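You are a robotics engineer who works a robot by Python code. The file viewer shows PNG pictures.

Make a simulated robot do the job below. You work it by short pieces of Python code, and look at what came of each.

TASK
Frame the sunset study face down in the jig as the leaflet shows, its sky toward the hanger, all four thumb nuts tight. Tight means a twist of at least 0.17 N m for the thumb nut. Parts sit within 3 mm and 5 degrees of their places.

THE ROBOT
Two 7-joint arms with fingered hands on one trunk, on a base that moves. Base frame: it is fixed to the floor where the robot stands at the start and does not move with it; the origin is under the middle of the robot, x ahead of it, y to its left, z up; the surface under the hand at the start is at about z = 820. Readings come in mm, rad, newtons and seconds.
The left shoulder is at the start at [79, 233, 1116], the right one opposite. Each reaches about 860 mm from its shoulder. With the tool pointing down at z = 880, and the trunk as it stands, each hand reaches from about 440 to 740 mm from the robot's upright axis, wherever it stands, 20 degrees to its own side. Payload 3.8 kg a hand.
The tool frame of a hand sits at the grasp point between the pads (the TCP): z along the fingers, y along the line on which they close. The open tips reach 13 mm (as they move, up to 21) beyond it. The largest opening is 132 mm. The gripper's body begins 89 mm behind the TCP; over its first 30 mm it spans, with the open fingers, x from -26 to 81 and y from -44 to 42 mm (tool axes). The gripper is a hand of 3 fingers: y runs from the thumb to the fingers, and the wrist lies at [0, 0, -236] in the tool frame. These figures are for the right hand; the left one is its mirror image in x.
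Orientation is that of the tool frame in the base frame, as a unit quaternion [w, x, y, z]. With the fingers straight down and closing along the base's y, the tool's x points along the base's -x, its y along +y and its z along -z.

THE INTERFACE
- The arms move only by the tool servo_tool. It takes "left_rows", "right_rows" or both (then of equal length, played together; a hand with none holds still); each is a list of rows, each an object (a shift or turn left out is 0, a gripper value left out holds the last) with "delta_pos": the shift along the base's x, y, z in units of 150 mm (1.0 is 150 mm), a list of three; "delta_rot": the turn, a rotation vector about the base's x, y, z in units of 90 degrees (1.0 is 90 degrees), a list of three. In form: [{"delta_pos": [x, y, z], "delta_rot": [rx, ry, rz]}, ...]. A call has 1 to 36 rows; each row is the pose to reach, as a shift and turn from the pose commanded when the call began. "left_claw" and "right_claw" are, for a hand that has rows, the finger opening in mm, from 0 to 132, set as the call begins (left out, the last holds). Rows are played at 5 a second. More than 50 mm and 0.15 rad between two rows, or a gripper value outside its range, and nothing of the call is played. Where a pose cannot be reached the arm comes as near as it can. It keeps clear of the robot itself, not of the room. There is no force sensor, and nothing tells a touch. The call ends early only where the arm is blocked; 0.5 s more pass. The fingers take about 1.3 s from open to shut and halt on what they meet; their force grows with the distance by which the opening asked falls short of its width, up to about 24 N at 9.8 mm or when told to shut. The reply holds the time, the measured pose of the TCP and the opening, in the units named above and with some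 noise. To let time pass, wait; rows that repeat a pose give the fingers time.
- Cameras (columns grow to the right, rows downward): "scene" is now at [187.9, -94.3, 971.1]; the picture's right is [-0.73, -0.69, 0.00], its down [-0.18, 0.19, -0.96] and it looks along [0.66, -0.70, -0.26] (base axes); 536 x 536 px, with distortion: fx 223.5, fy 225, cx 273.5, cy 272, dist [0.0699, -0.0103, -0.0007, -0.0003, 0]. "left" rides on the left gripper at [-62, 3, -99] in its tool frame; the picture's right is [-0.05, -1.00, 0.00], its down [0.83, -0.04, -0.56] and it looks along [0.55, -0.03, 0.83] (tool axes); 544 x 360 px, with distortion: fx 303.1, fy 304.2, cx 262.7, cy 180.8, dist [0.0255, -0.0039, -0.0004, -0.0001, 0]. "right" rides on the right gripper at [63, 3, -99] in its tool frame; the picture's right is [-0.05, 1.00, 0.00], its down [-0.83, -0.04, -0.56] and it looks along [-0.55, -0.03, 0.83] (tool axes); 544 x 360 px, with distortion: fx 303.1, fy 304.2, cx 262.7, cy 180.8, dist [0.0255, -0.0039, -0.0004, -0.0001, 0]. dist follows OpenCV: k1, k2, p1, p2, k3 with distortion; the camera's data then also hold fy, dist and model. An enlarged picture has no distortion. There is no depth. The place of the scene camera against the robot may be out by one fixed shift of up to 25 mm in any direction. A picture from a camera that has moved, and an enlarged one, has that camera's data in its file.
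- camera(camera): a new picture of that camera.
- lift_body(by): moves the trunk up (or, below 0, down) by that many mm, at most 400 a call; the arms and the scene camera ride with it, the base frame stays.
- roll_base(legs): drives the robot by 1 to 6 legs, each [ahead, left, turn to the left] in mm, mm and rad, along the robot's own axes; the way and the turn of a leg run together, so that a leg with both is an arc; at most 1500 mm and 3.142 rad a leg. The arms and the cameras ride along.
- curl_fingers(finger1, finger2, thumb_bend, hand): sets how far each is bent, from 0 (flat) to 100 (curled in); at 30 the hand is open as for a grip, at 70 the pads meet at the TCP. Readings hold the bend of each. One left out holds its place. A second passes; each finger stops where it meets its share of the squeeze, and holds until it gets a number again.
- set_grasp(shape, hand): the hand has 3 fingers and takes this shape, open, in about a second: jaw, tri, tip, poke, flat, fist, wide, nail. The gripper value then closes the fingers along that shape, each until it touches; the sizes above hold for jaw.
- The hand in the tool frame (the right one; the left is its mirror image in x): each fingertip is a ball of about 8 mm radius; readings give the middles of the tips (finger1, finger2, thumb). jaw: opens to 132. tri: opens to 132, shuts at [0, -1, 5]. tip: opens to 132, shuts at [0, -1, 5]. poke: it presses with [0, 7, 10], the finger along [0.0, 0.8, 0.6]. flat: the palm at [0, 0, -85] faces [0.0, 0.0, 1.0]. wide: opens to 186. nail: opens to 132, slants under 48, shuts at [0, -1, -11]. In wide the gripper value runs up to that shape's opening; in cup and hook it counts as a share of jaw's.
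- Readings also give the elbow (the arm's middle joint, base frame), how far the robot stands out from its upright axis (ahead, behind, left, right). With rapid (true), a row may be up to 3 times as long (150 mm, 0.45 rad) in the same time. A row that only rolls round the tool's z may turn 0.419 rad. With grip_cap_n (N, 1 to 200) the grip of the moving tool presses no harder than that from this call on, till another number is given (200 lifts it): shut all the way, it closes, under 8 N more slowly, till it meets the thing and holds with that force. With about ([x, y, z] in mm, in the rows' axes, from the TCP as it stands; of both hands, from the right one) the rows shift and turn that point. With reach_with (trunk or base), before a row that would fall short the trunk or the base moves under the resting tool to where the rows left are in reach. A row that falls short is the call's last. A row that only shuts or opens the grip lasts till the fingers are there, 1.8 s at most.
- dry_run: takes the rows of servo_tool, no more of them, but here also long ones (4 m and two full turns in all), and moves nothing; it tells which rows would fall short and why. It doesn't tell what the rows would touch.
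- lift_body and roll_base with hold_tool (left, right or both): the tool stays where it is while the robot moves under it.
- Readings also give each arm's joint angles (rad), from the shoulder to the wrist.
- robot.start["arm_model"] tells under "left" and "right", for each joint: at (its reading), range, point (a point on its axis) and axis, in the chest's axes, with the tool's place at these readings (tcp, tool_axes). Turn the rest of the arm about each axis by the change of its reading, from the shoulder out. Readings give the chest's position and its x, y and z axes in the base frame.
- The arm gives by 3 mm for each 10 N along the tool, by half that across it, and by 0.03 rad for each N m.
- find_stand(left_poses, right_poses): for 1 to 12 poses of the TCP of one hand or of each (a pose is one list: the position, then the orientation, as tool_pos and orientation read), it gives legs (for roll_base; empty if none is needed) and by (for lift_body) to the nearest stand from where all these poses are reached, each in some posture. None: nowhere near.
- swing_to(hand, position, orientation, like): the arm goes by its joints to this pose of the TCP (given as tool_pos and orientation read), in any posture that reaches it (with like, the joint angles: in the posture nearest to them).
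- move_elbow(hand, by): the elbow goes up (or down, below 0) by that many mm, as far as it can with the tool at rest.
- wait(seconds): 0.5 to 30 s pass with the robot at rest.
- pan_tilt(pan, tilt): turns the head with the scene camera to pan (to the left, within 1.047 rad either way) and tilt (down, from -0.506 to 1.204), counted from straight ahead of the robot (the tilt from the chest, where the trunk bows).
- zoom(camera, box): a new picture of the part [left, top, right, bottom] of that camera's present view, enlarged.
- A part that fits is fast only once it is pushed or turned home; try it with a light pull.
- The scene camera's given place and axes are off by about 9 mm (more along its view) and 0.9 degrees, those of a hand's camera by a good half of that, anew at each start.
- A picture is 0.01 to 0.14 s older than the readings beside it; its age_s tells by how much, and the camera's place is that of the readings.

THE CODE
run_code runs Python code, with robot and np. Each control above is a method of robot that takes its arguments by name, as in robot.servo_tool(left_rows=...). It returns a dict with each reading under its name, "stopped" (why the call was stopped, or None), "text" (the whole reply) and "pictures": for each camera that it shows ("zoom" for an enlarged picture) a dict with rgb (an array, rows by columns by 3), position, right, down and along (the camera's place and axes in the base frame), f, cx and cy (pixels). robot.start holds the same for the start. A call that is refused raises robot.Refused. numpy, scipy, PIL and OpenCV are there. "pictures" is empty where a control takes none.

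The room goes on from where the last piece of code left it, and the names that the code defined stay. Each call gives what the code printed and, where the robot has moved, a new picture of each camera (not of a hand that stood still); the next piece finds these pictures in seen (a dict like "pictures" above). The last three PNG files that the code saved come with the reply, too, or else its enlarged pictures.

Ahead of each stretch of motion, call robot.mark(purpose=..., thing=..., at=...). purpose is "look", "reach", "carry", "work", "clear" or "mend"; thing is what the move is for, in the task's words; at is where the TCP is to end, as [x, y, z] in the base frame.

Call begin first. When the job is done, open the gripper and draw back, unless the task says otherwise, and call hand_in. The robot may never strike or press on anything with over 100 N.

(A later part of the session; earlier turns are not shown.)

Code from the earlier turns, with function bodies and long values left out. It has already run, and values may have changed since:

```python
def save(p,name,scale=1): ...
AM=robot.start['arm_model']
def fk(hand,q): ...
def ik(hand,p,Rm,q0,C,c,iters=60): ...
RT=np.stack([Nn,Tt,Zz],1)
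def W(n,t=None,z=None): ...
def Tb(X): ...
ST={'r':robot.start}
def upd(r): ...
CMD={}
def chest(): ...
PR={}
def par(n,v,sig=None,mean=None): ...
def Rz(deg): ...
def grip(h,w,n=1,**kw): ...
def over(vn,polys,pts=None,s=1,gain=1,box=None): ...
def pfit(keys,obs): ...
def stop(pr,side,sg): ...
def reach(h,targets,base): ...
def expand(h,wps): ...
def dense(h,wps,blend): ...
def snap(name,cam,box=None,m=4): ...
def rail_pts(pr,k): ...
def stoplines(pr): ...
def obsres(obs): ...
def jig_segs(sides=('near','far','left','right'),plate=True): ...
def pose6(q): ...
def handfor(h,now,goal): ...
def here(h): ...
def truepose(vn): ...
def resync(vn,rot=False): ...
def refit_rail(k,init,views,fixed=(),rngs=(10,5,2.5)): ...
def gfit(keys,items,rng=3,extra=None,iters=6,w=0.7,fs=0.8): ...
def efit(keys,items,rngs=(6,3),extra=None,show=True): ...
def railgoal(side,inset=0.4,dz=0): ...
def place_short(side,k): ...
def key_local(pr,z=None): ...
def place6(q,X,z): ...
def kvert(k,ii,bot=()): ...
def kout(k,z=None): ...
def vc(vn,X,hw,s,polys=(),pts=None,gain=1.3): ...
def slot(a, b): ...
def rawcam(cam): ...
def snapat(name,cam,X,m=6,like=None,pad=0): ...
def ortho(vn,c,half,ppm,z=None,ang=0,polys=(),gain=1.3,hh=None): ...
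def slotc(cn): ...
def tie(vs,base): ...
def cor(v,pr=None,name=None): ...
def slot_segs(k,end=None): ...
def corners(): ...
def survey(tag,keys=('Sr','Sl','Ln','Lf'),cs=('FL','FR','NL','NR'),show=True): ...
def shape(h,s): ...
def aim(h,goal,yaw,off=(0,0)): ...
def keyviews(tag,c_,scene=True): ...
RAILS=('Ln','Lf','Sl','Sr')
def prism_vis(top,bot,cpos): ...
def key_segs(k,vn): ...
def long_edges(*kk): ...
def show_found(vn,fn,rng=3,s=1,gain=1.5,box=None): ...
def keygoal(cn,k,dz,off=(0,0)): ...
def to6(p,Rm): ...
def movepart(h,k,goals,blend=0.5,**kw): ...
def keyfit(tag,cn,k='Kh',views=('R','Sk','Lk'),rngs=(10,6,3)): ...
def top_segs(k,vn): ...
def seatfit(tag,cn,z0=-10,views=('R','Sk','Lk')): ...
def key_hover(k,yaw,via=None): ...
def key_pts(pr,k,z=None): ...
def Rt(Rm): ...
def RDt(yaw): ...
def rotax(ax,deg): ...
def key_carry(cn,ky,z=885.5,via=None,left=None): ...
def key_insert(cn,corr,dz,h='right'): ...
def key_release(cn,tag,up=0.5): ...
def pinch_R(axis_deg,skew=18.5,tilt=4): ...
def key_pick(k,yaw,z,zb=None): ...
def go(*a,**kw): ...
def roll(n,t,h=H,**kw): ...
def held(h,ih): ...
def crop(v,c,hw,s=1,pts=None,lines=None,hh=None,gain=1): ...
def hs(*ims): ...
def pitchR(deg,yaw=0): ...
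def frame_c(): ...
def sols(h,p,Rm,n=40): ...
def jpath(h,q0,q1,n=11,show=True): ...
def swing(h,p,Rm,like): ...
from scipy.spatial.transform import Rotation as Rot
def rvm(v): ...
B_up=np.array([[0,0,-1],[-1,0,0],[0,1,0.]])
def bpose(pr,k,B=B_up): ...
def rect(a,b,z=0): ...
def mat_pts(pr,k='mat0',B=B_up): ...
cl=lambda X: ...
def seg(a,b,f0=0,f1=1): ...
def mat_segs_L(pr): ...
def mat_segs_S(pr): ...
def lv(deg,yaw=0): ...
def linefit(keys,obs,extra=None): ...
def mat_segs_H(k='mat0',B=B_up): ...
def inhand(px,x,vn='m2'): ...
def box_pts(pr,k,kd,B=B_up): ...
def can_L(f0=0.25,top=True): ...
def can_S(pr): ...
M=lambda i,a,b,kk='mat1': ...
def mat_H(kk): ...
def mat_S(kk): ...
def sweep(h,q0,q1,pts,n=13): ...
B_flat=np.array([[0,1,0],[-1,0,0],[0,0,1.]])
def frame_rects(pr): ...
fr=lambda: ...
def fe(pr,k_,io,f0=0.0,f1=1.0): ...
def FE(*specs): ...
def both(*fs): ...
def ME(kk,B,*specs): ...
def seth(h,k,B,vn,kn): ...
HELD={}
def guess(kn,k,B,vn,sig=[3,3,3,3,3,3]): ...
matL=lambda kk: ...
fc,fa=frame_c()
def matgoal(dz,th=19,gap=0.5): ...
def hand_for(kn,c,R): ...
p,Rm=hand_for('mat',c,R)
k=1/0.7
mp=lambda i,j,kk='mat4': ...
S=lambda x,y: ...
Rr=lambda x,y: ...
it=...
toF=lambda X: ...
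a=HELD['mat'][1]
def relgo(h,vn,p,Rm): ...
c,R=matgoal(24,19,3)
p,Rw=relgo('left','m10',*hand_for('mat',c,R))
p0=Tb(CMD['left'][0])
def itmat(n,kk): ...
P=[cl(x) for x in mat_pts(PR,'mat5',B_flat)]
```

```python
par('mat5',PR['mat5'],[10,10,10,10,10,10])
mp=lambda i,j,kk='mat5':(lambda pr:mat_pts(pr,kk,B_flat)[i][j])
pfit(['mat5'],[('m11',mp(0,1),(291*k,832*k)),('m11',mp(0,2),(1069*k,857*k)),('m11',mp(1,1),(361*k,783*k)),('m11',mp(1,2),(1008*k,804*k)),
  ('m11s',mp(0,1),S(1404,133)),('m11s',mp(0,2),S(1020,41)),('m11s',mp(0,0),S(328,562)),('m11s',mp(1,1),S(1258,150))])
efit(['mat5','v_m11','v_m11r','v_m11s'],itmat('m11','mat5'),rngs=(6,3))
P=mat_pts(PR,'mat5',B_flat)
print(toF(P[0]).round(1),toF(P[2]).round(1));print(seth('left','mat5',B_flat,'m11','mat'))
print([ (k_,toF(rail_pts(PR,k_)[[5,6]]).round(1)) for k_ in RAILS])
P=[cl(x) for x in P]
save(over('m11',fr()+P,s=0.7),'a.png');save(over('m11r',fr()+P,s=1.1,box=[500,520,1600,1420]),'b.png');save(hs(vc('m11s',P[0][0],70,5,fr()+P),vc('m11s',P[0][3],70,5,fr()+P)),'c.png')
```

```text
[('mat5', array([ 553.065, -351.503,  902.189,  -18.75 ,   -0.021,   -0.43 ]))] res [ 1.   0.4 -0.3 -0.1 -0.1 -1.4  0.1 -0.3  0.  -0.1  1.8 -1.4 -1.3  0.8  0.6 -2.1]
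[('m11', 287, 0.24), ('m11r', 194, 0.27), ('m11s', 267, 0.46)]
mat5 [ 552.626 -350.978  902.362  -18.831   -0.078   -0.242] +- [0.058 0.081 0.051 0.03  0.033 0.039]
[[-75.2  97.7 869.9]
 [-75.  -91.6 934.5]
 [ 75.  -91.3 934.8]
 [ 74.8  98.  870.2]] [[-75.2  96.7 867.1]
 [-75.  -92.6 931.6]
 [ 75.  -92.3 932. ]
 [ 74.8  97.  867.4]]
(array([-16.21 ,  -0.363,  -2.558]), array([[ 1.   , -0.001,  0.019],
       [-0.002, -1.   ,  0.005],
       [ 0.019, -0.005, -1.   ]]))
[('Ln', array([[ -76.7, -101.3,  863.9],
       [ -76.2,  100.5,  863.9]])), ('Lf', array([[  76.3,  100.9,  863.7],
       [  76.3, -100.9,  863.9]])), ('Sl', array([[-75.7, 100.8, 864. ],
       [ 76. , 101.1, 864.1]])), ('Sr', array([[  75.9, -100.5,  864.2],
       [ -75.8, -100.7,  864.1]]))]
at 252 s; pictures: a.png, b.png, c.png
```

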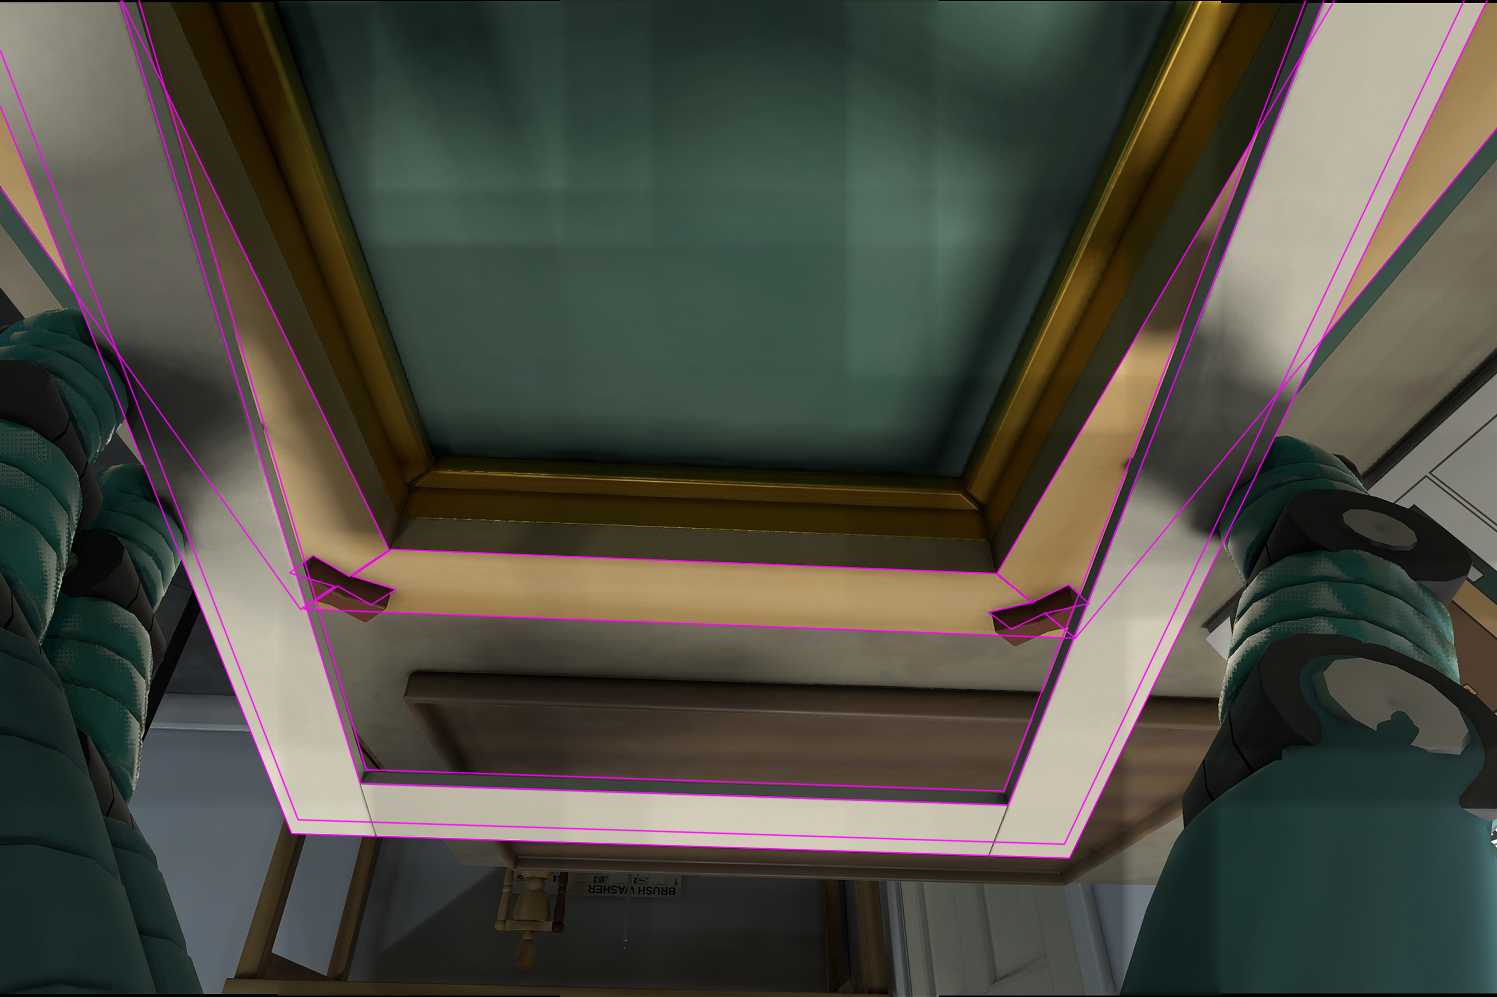

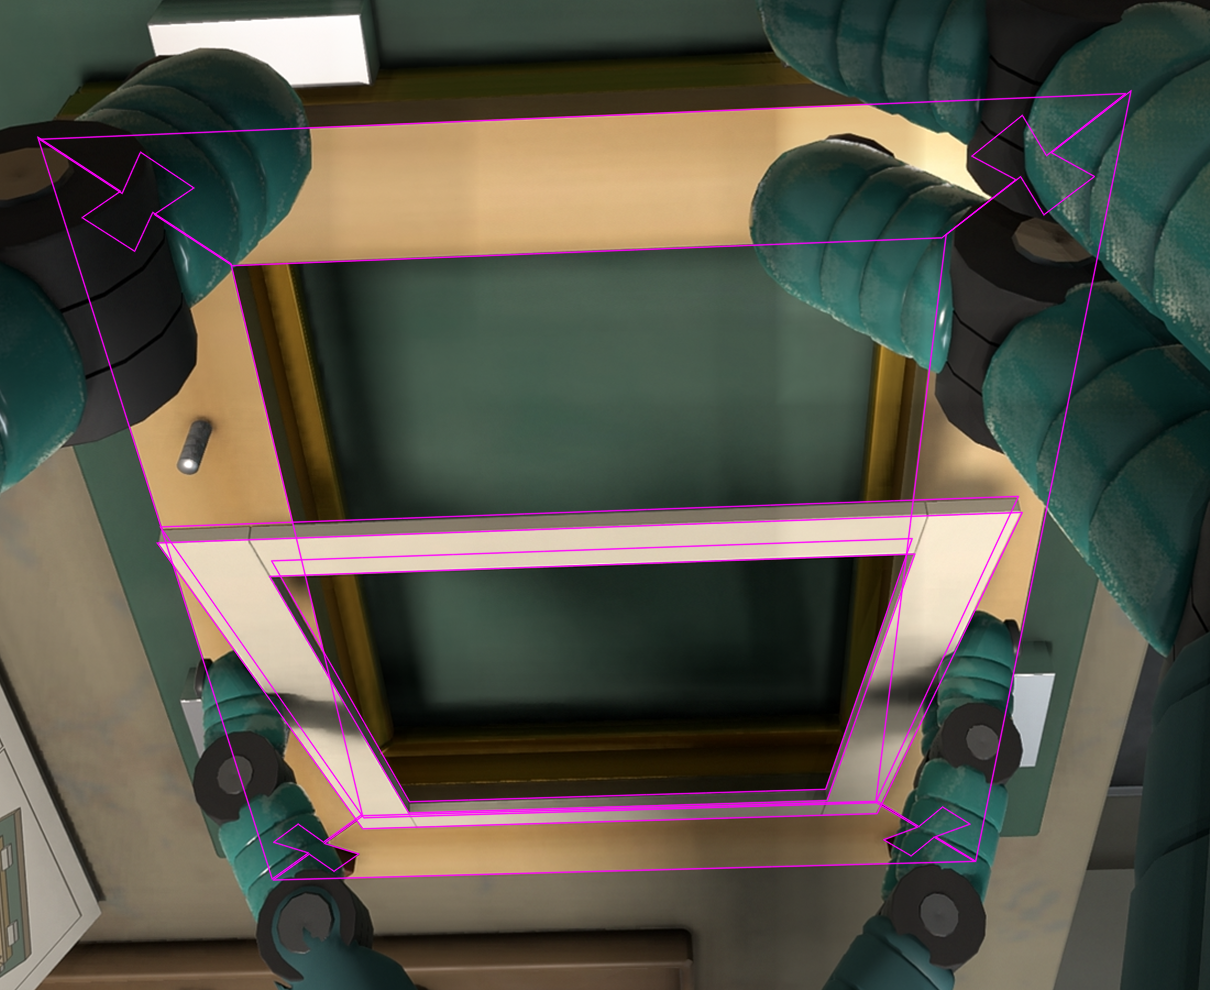

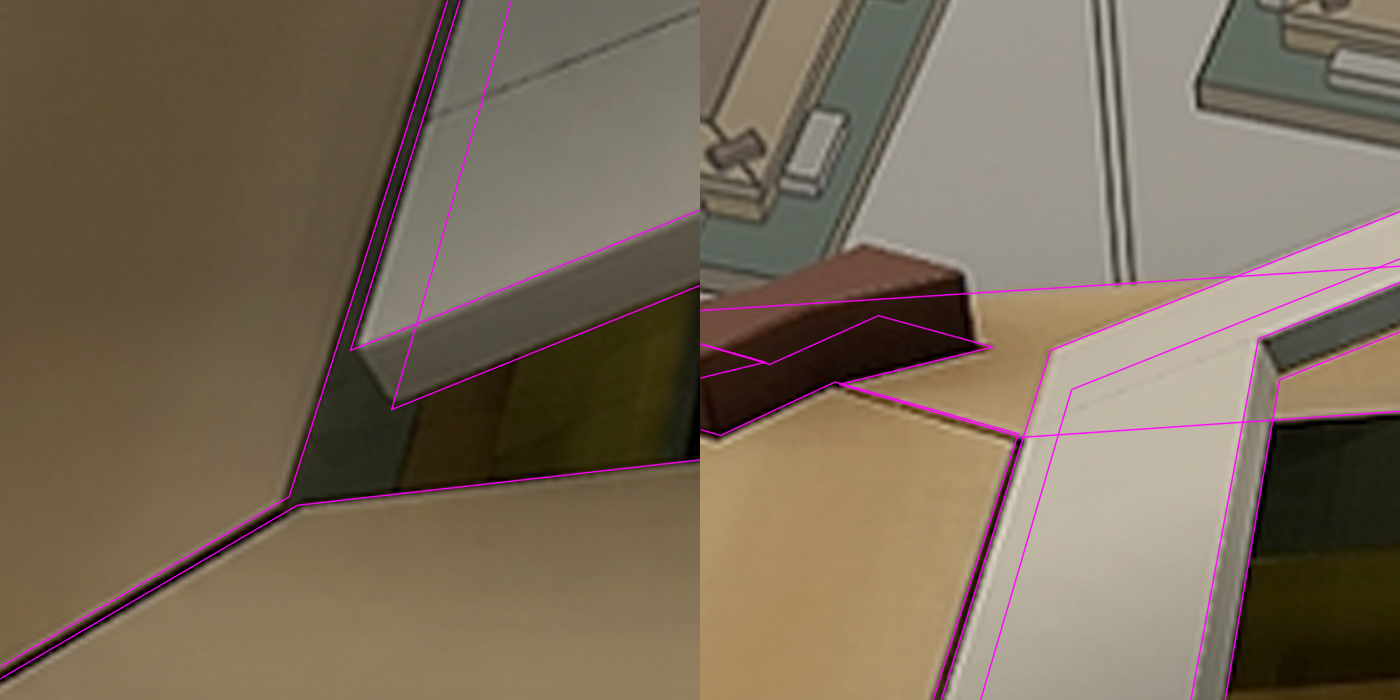

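```python
p0=Tb(CMD['left'][0])
robot.mark(purpose='carry',thing='mat',at=[float(x) for x in W(p0+[0.1,2.9,-23.2])])
go(left=[(p0+[0.1,0,-8],None,3),(p0+[0.1,2.9,-23.2],None,3.5)])
snap('m12','left');snap('m12s','scene');snap('m12r','right')
for v in ('m12s','m12r'): PR['v_'+v]=PR['v_'+v.replace('12','11')].copy()
efit(['v_m12'],[('m12',FE(('Sr','i'),('Sr','o',0.2,0.8),('Ln','i',0,0.3),('Lf','i',0,0.3)))],rngs=(12,6,3))
guess('mat','mat6',B_flat,'m12')
P=[cl(x) for x in mat_pts(PR,'mat6',B_flat)]
print(toF(P[0]).round(1))
save(over('m12r',fr()+P,s=1.1,box=[500,520,1600,1420]),'a.png');save(over('m12s',fr()+P,s=1.1,box=[350,650,1750,1450]),'b.png')
```

```text
left pos [ 550.97  -364.197  884.5  ] yaw 89.70 z-axis [ -0.4 -33.8 -94.1] err [-1.238 -0.335  1.453] [-0.04   0.106  0.068] grip 145.9 wide 
   tips [[-12.0, 81.5, 1.2], [12.0, 81.8, 1.2], [0.2, -81.7, -0.3]] q [1.805, 0.6, -1.201, 1.721, -1.616, 1.293, 1.491] elbow [ 500.    9. 1090.]
t 253.7 base [ 104.818 -266.002] head -0.003 chest z 1108.2 stopped None
[('m12', 80, 0.08)]
[[-75.6  99.8 847.5]
 [-75.3 -89.7 911.5]
 [ 74.7 -89.2 912. ]
 [ 74.4 100.3 848. ]
 [-75.6  99.8 847.5]]
at 254 s; pictures: scene, left, a.png, b.png
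```

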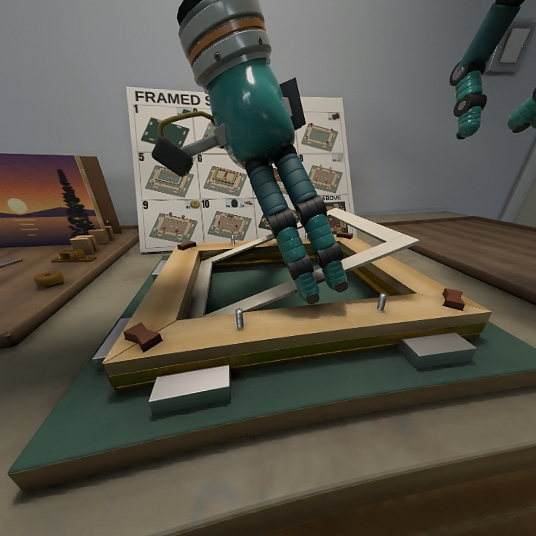

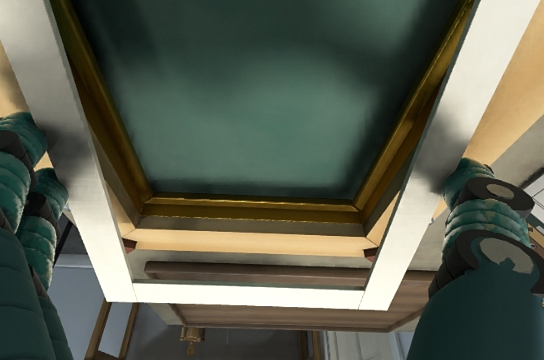

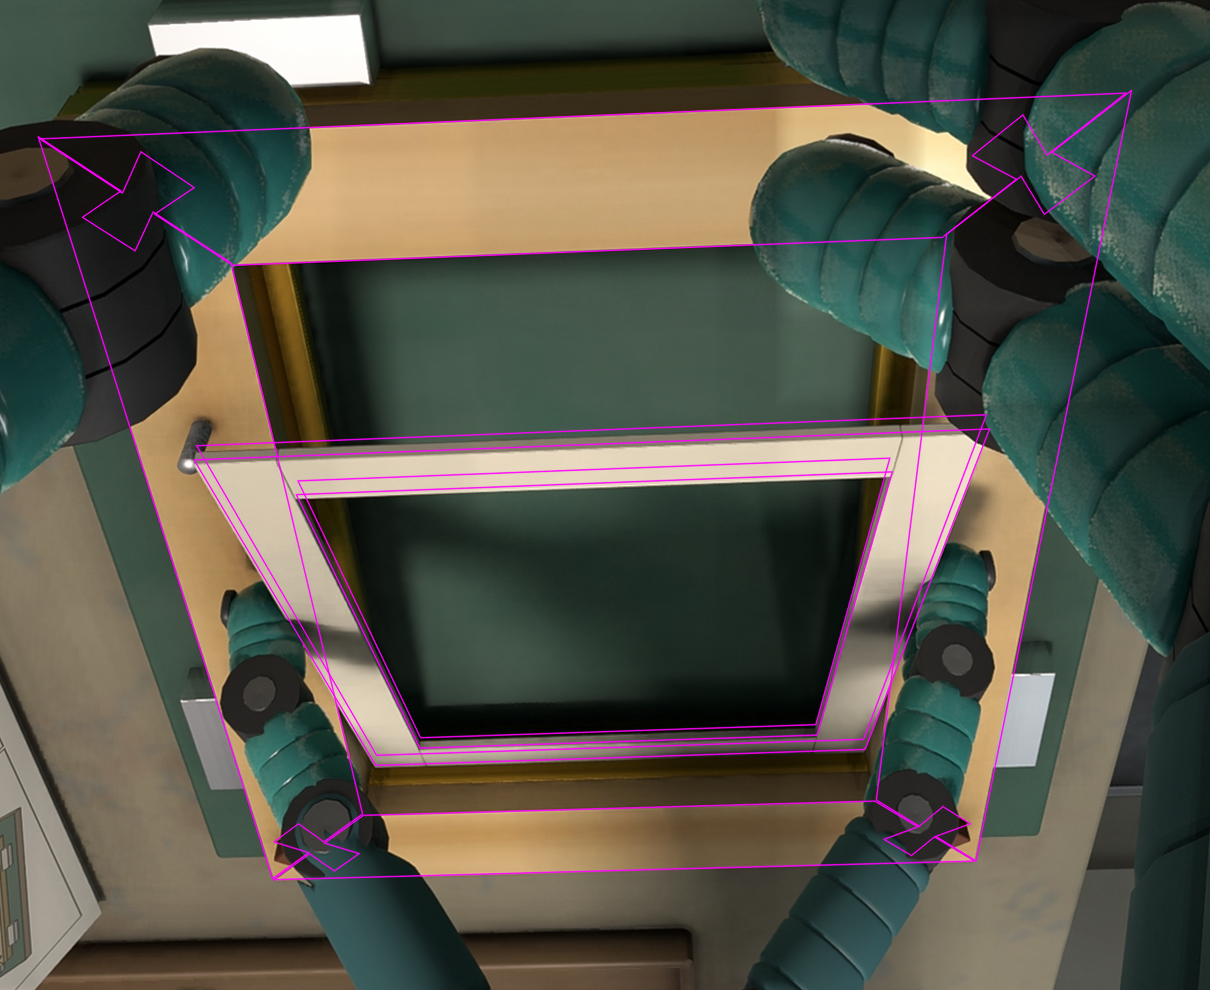

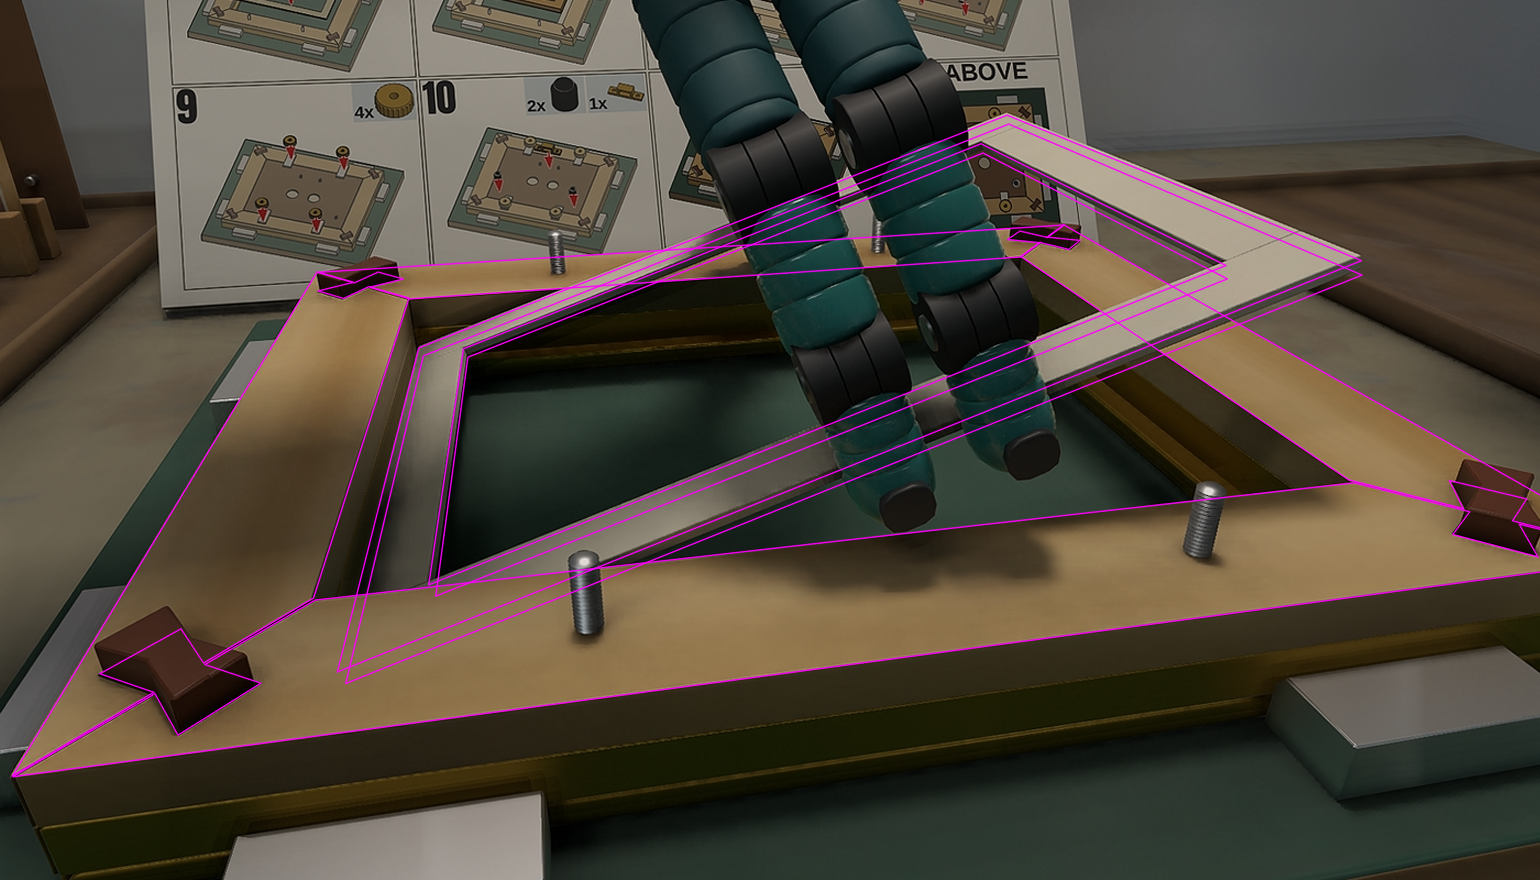

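```python
p0=Tb(CMD['left'][0])
go(left=[(p0+[0.3,0.6,-1.4],None,2)],quiet=True)
robot.mark(purpose='clear',thing='mat',at=[float(x) for x in W(p0+[0,0,30])])
grip('left',166,2)
snap('m13','left');snap('m13s','scene');snap('m13r','right')
for v in ('m13s','m13r'): PR['v_'+v]=PR['v_'+v.replace('13','11')].copy()
par('mat7',[fc[0],fc[1],846.4,0,0,fa],[2,2,5,3,3,1])
P=[cl(x) for x in mat_pts(PR,'mat7',B_flat)]
save(over('m13r',P[:2],s=1.1,box=[500,520,1600,1420]),'a.png');save(over('m13s',P[:2],s=1.1,box=[350,650,1750,1450]),'b.png')
```

```text
left pos [ 551.651 -364.776  881.8  ] yaw 89.68 z-axis [ -0.6 -33.7 -94.2] err [-0.856 -1.514  0.153] [0.022 0.2   0.051] grip 165.9 wide 
   tips [[-12.0, 91.5, -5.7], [12.2, 91.3, -5.0], [-0.6, -91.4, -7.5]] q [1.801, 0.6, -1.203, 1.721, -1.62, 1.292, 1.491] elbow [ 500.    8. 1092.]
t 255.9 base [ 104.818 -266.002] head -0.003 chest z 1108.2 stopped None
at 256 s; pictures: scene, left, a.png, b.png
```

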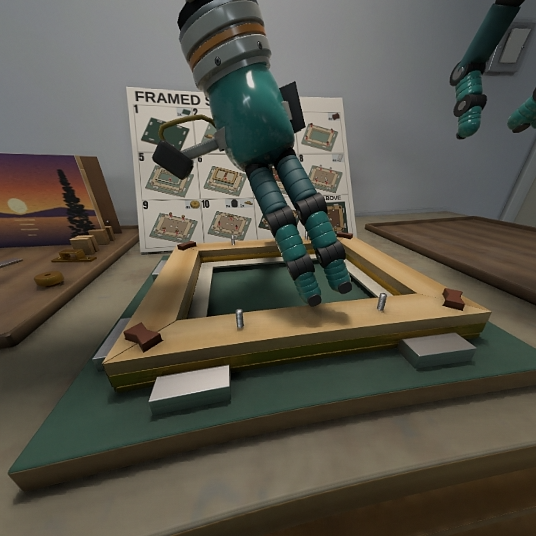

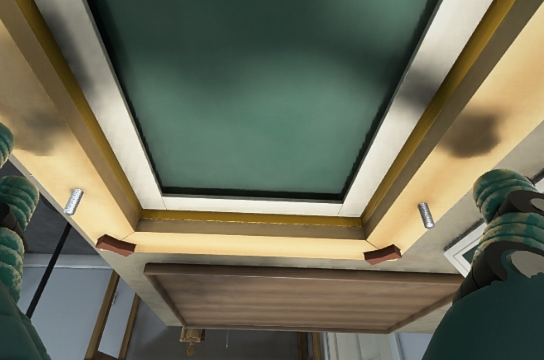

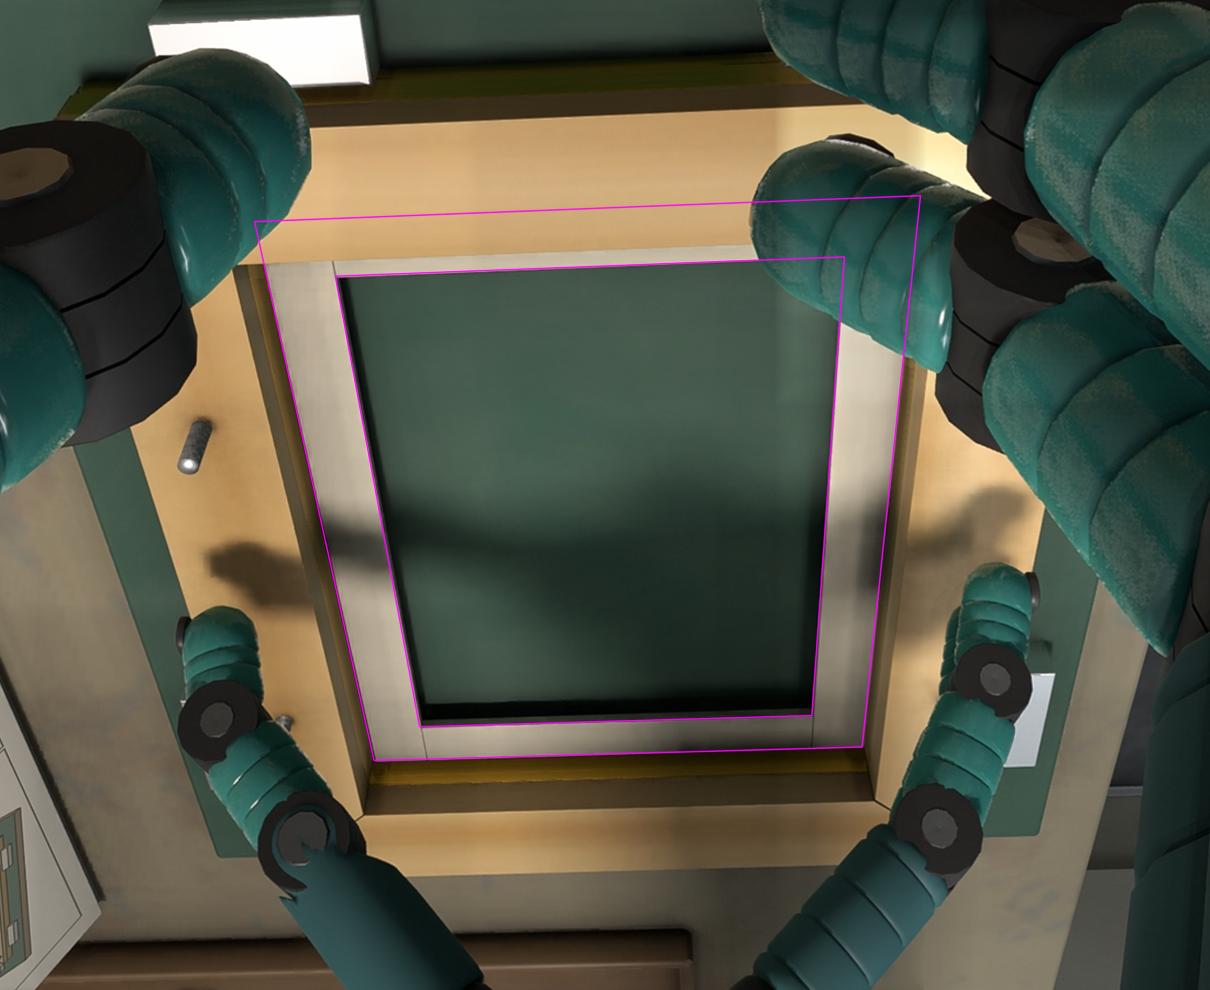

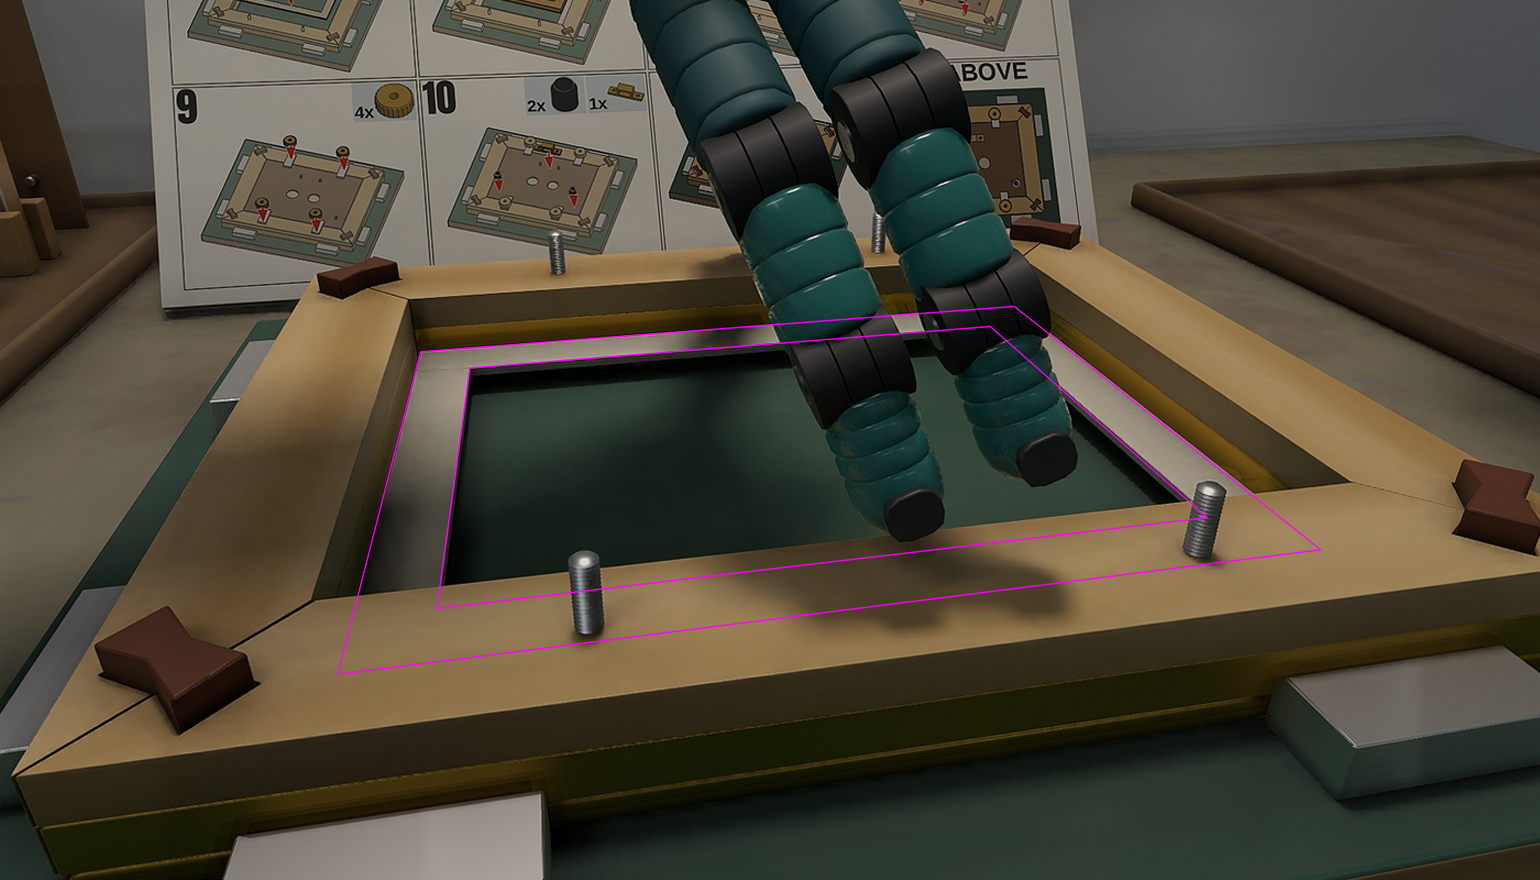

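```python
C,c=chest()
qL=np.array(ST['r']['left_joint angles']);qR=np.array(ST['r']['right_joint angles'])
def leanR(lean,yaw): return rotax([0,-1,0],lean)@RDt(yaw)
def tryik(h,p,Rt,q0):
    q,ok=ik(h,W(p),RT@Rt,q0,C,c);lim=np.array(AM[h]['range'])
    pts=fk(h,q)[2]
    print(h,np.round(p),ok,q.round(2),'margin',np.minimum(q-lim[:,0],lim[:,1]-q).min().round(2),'elbow',Tb(C@pts[3]+c).round(),'wrist',Tb(C@pts[5]+c).round());return q
for lean in (8,12,15):
    for z in (967,1002): tryik('left',(825.6,42,z),leanR(lean,90),qL)
q=qL
for p,Rt in [((640,0,1040),Rz(-30)@leanR(12,90)),((520,-215,1060),Rz(-90)@leanR(12,90)),((560,-215,1060),Rz(-90)@leanR(12,90))]: q=tryik('left',p,Rt,q)
q=qR
for p,Rt in [((550,-480,1000),rotax([1,0,0],45)@RDt(90)),((520,-300,1000),rotax([1,0,0],90)@RDt(90)),((520,-225,1000),rotax([1,0,0],90)@RDt(90)),((560,-225,1000),rotax([1,0,0],90)@RDt(90)),((552,-300,960),Rz(-45)@rotax([1,0,0],45)@RDt(90)),((552,-354,900),RDt(0)),((552,-354,858),RDt(0))]: q=tryik('right',p,Rt,q)
print((rotax([1,0,0],90)@RDt(90)).round(2))
z=robot.zoom(camera='scene',box=[196,155,256,205]);save(z['pictures']['zoom']['rgb'],'a.png',2)
```

```text
left [826.  42. 967.] True [ 2.    0.72 -1.23  0.33 -1.62  1.57  0.05] margin 0.29 elbow [ 497.   27. 1160.] wrist [ 792.   42. 1201.]
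left [ 826.   42. 1002.] False [ 2.09  0.63 -1.26  0.11 -1.62  1.62 -0.06] margin 0.08 elbow [ 498.   -7. 1181.] wrist [ 788.   41. 1235.]
left [826.  42. 967.] True [ 1.93  0.87 -1.2   0.67 -1.63  1.52  0.22] margin 0.49 elbow [ 483.   79. 1155.] wrist [ 776.   42. 1198.]
left [ 826.   42. 1002.] True [ 2.    0.85 -1.2   0.59 -1.64  1.57  0.18] margin 0.44 elbow [ 485.   67. 1173.] wrist [ 776.   42. 1233.]
left [826.  42. 967.] True [ 1.9   0.94 -1.19  0.81 -1.65  1.47  0.3 ] margin 0.54 elbow [ 474.  101. 1152.] wrist [ 764.   42. 1195.]
left [ 826.   42. 1002.] True [ 1.97  0.93 -1.18  0.75 -1.65  1.53  0.26] margin 0.48 elbow [ 476.   91. 1169.] wrist [ 764.   42. 1230.]
left [ 640    0 1040] True [ 1.85  1.4  -1.01  1.73 -1.39  1.65  0.28] margin 0.36 elbow [ 382.  213. 1183.] wrist [ 597.   25. 1271.]
left [ 520 -215 1060] True [ 2.    0.99 -0.94  1.93 -1.22  1.68 -0.1 ] margin 0.33 elbow [ 463.  109. 1189.] wrist [ 520. -166. 1291.]
left [ 560 -215 1060] True [ 1.99  0.96 -0.97  1.78 -1.26  1.7  -0.22] margin 0.3 elbow [ 469.   99. 1185.] wrist [ 560. -166. 1291.]
right [ 550 -480 1000] True [ 1.42  1.68 -0.91  1.93 -0.72  1.13  0.48] margin 0.59 elbow [ 294. -802. 1163.] wrist [ 550. -647. 1167.]
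right [ 520 -300 1000] True [ 1.05  1.27 -0.83  2.09 -0.18  0.56 -0.13] margin 0.43 elbow [ 340. -774. 1028.] wrist [ 520. -536. 1000.]
right [ 520 -225 1000] True [ 1.23  1.1  -0.99  2.09 -0.28  0.36 -0.04] margin 0.42 elbow [ 390. -731. 1014.] wrist [ 520. -461. 1000.]
right [ 560 -225 1000] True [ 1.27  1.05 -0.99  1.93 -0.27  0.46 -0.03] margin 0.58 elbow [ 404. -716. 1013.] wrist [ 560. -461. 1000.]
right [ 552 -300  960] True [ 2.66  1.09 -2.28  2.44  0.59 -0.53  0.16] margin 0.08 elbow [ 394. -643. 1321.] wrist [ 434. -418. 1127.]
right [ 552 -354  900] True [ 2.68  0.75 -2.36  1.92  2.28 -0.78 -0.51] margin 0.2 elbow [ 424. -539. 1334.] wrist [ 552. -354. 1136.]
right [ 552 -354  858] True [ 2.61  0.69 -2.4   1.92  2.23 -0.68 -0.46] margin 0.17 elbow [ 441. -524. 1314.] wrist [ 552. -354. 1094.]
[[-0. -1.  0.]
 [-0.  0.  1.]
 [-1.  0. -0.]]
at 256 s; pictures: a.png
```

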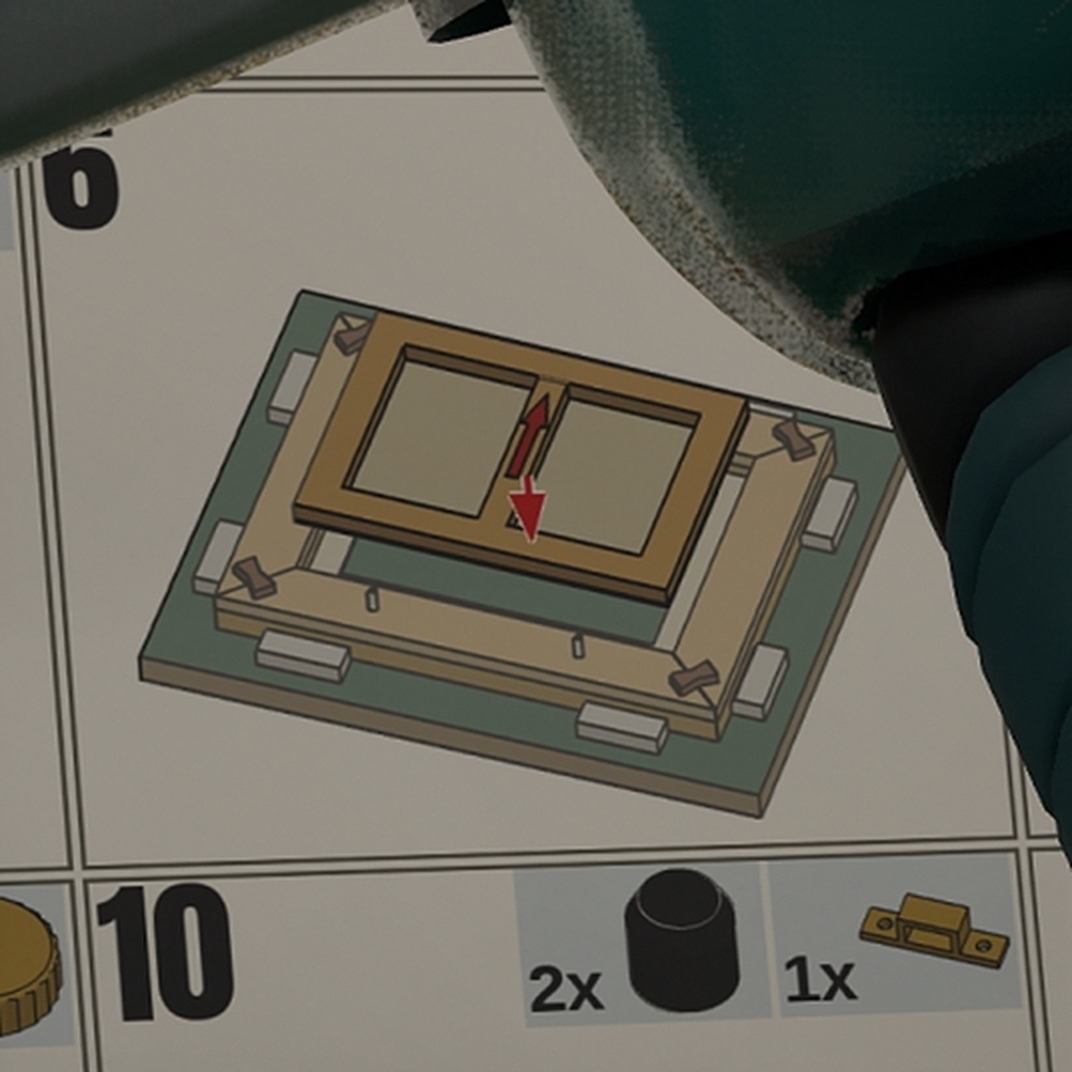

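```python
p0=Tb(CMD['left'][0]);R0=RT.T@CMD['left'][1]
Rg=Rz(-0.4)@leanR(13,90)
pg=np.array([825.7,42,967.2])
pre=pg-Rg[:,2]*30
robot.mark(purpose='reach',thing='canvas',at=[float(x) for x in W(pre)])
go(left=[(p0+[0,12,45],RT@R0,22),((600,-170,1000),RT@leanR(3,90),36),((730,30,1030),RT@leanR(10,90),36),(pre+[-12,0,12],RT@Rg,22),(pre,RT@Rg,10)],lc=46)
upd(robot.pan_tilt(pan=0.05,tilt=0.3))
snap('c0','left');snap('c0s','scene')
P=[cl(x) for x in box_pts(PR,'can0','cand')+box_pts(PR,'bak0','bakd')]
save(over('c0',P,s=0.7),'a.png');save(vc('c0s',(826,42,950),260,2.2,P),'b.png')
```

```text
left pos [818.238  41.849 995.3  ] yaw 89.51 z-axis [ 22.4  -0.1 -97.5] err [-0.714 -0.198 -1.131] [ 0.045  0.063 -0.085] grip 46.1 wide 
   tips [[-11.5, 29.2, 5.9], [12.3, 31.2, 4.7], [-0.7, -31.8, 3.7]] q [1.977, 0.937, -1.189, 0.766, -1.637, 1.562, 0.265] elbow [ 478.   94. 1167.]
t 260.6 base [ 104.818 -266.002] head -0.003 chest z 1104.3 stopped None
at 262 s; pictures: scene, left, a.png, b.png
```

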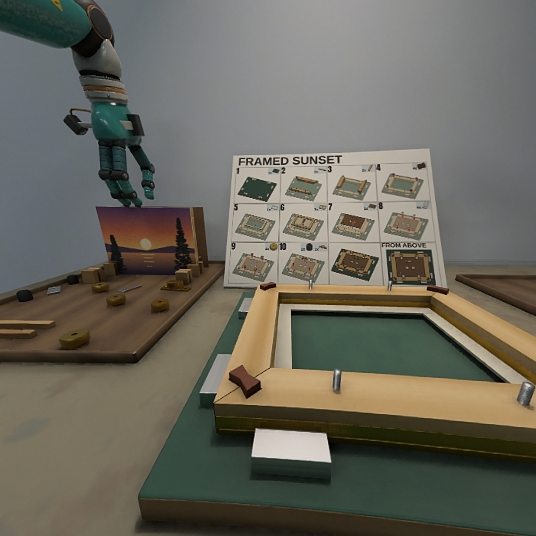

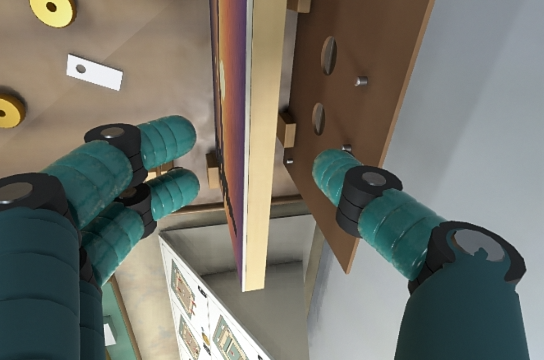

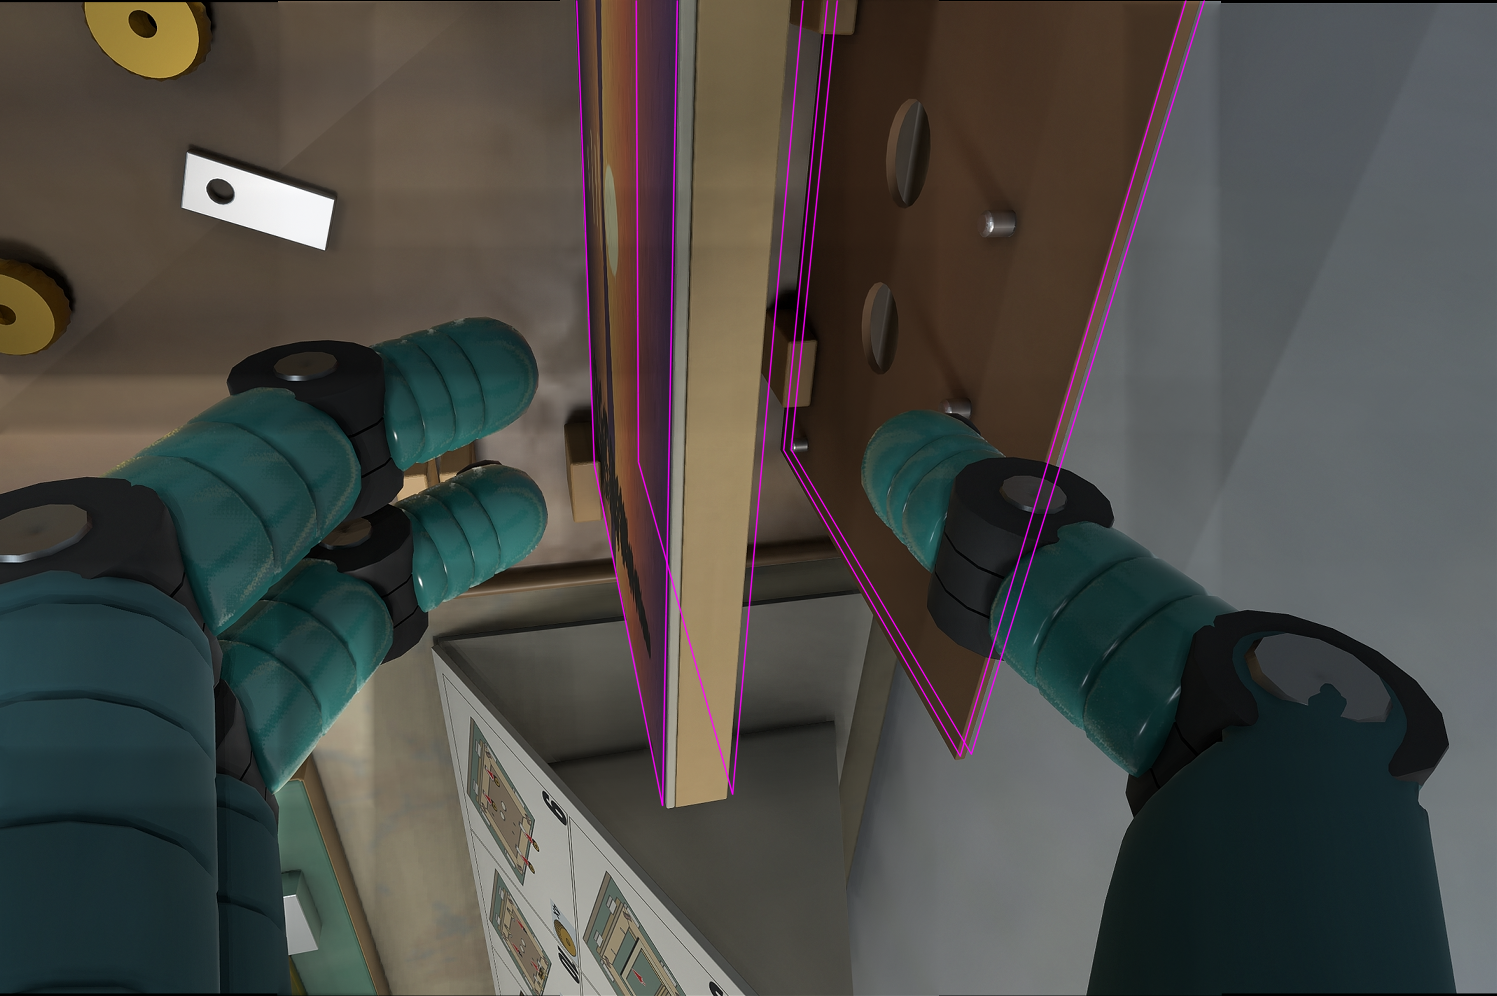

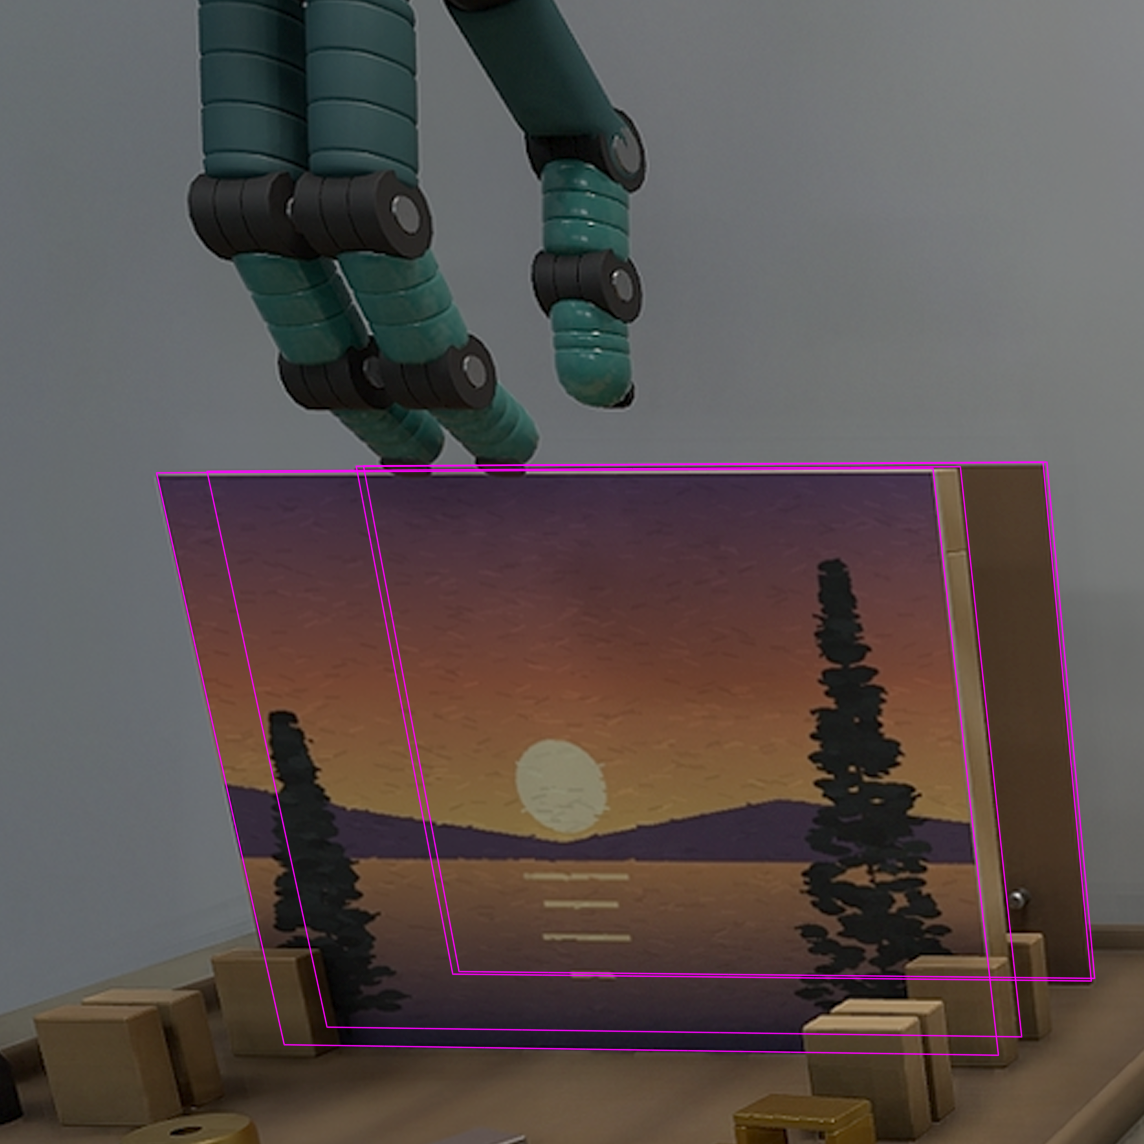

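```python
par('cand',[100,75,14],[0.1,0.1,0.2])
def BE(kk,kd,B,*specs):
    def f(pr):
        P=box_pts(pr,kk,kd,B);return [seg(P[i][a],P[i][b],f0,f1) for i,a,b,f0,f1 in specs]
    return f
PR['can0'][0]+=0.5
itc=[('c0',both(BE('can0','cand',B_up,(0,2,3,0,0.8),(1,2,3,0,0.8),(0,1,2,0.3,1),(0,0,1,0.2,0.8)),BE('bak0','bakd',B_up,(1,2,3,0.35,0.8),(1,2,3,0,0.12),(0,1,2,0.55,1)))),
     ('m4',both(BE('can0','cand',B_up,(0,0,3,0.25,0.98),(0,1,2,0.6,0.98),(0,0,1,0.15,0.85),(1,3,2,0,1)),BE('bak0','bakd',B_up,(1,3,2,0,1),(0,0,3,0.93,1),(0,1,2,0.93,1)))),
     ('c0s',both(BE('can0','cand',B_up,(0,0,3,0.25,1),(0,1,2,0.25,1),(0,2,3,0,0.4),(0,0,1,0.2,0.75)),BE('bak0','bakd',B_up,(1,1,2,0.05,1))))]
efit(['can0','cand','bak0','v_c0','v_m4','v_c0s'],itc,rngs=(10,5,3))
print(truepose('c0')[0],Tb(CMD['left'][0]))
P=[cl(x) for x in box_pts(PR,'can0','cand')+box_pts(PR,'bak0','bakd')]
save(over('c0',P,s=0.9,box=[700,0,1800,1200]),'a.png')
```

```text
[('c0', 156, 0.04), ('m4', 133, 0.14), ('c0s', 106, 0.28)]
can0 [819.289  41.933 900.387  -0.035   0.077  -0.304] +- [0.515 0.552 0.482 0.073 0.071 0.072]
cand [99.895 74.963 14.208] +- [0.076 0.075 0.06 ]
bak0 [890.84   41.861 900.366  -0.054  -0.087  -0.417] +- [0.616 0.553 0.503 0.084 0.21  0.117]
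[818.1    42.023 995.001] [818.952  42.047 996.431]
at 262 s; pictures: a.png
```

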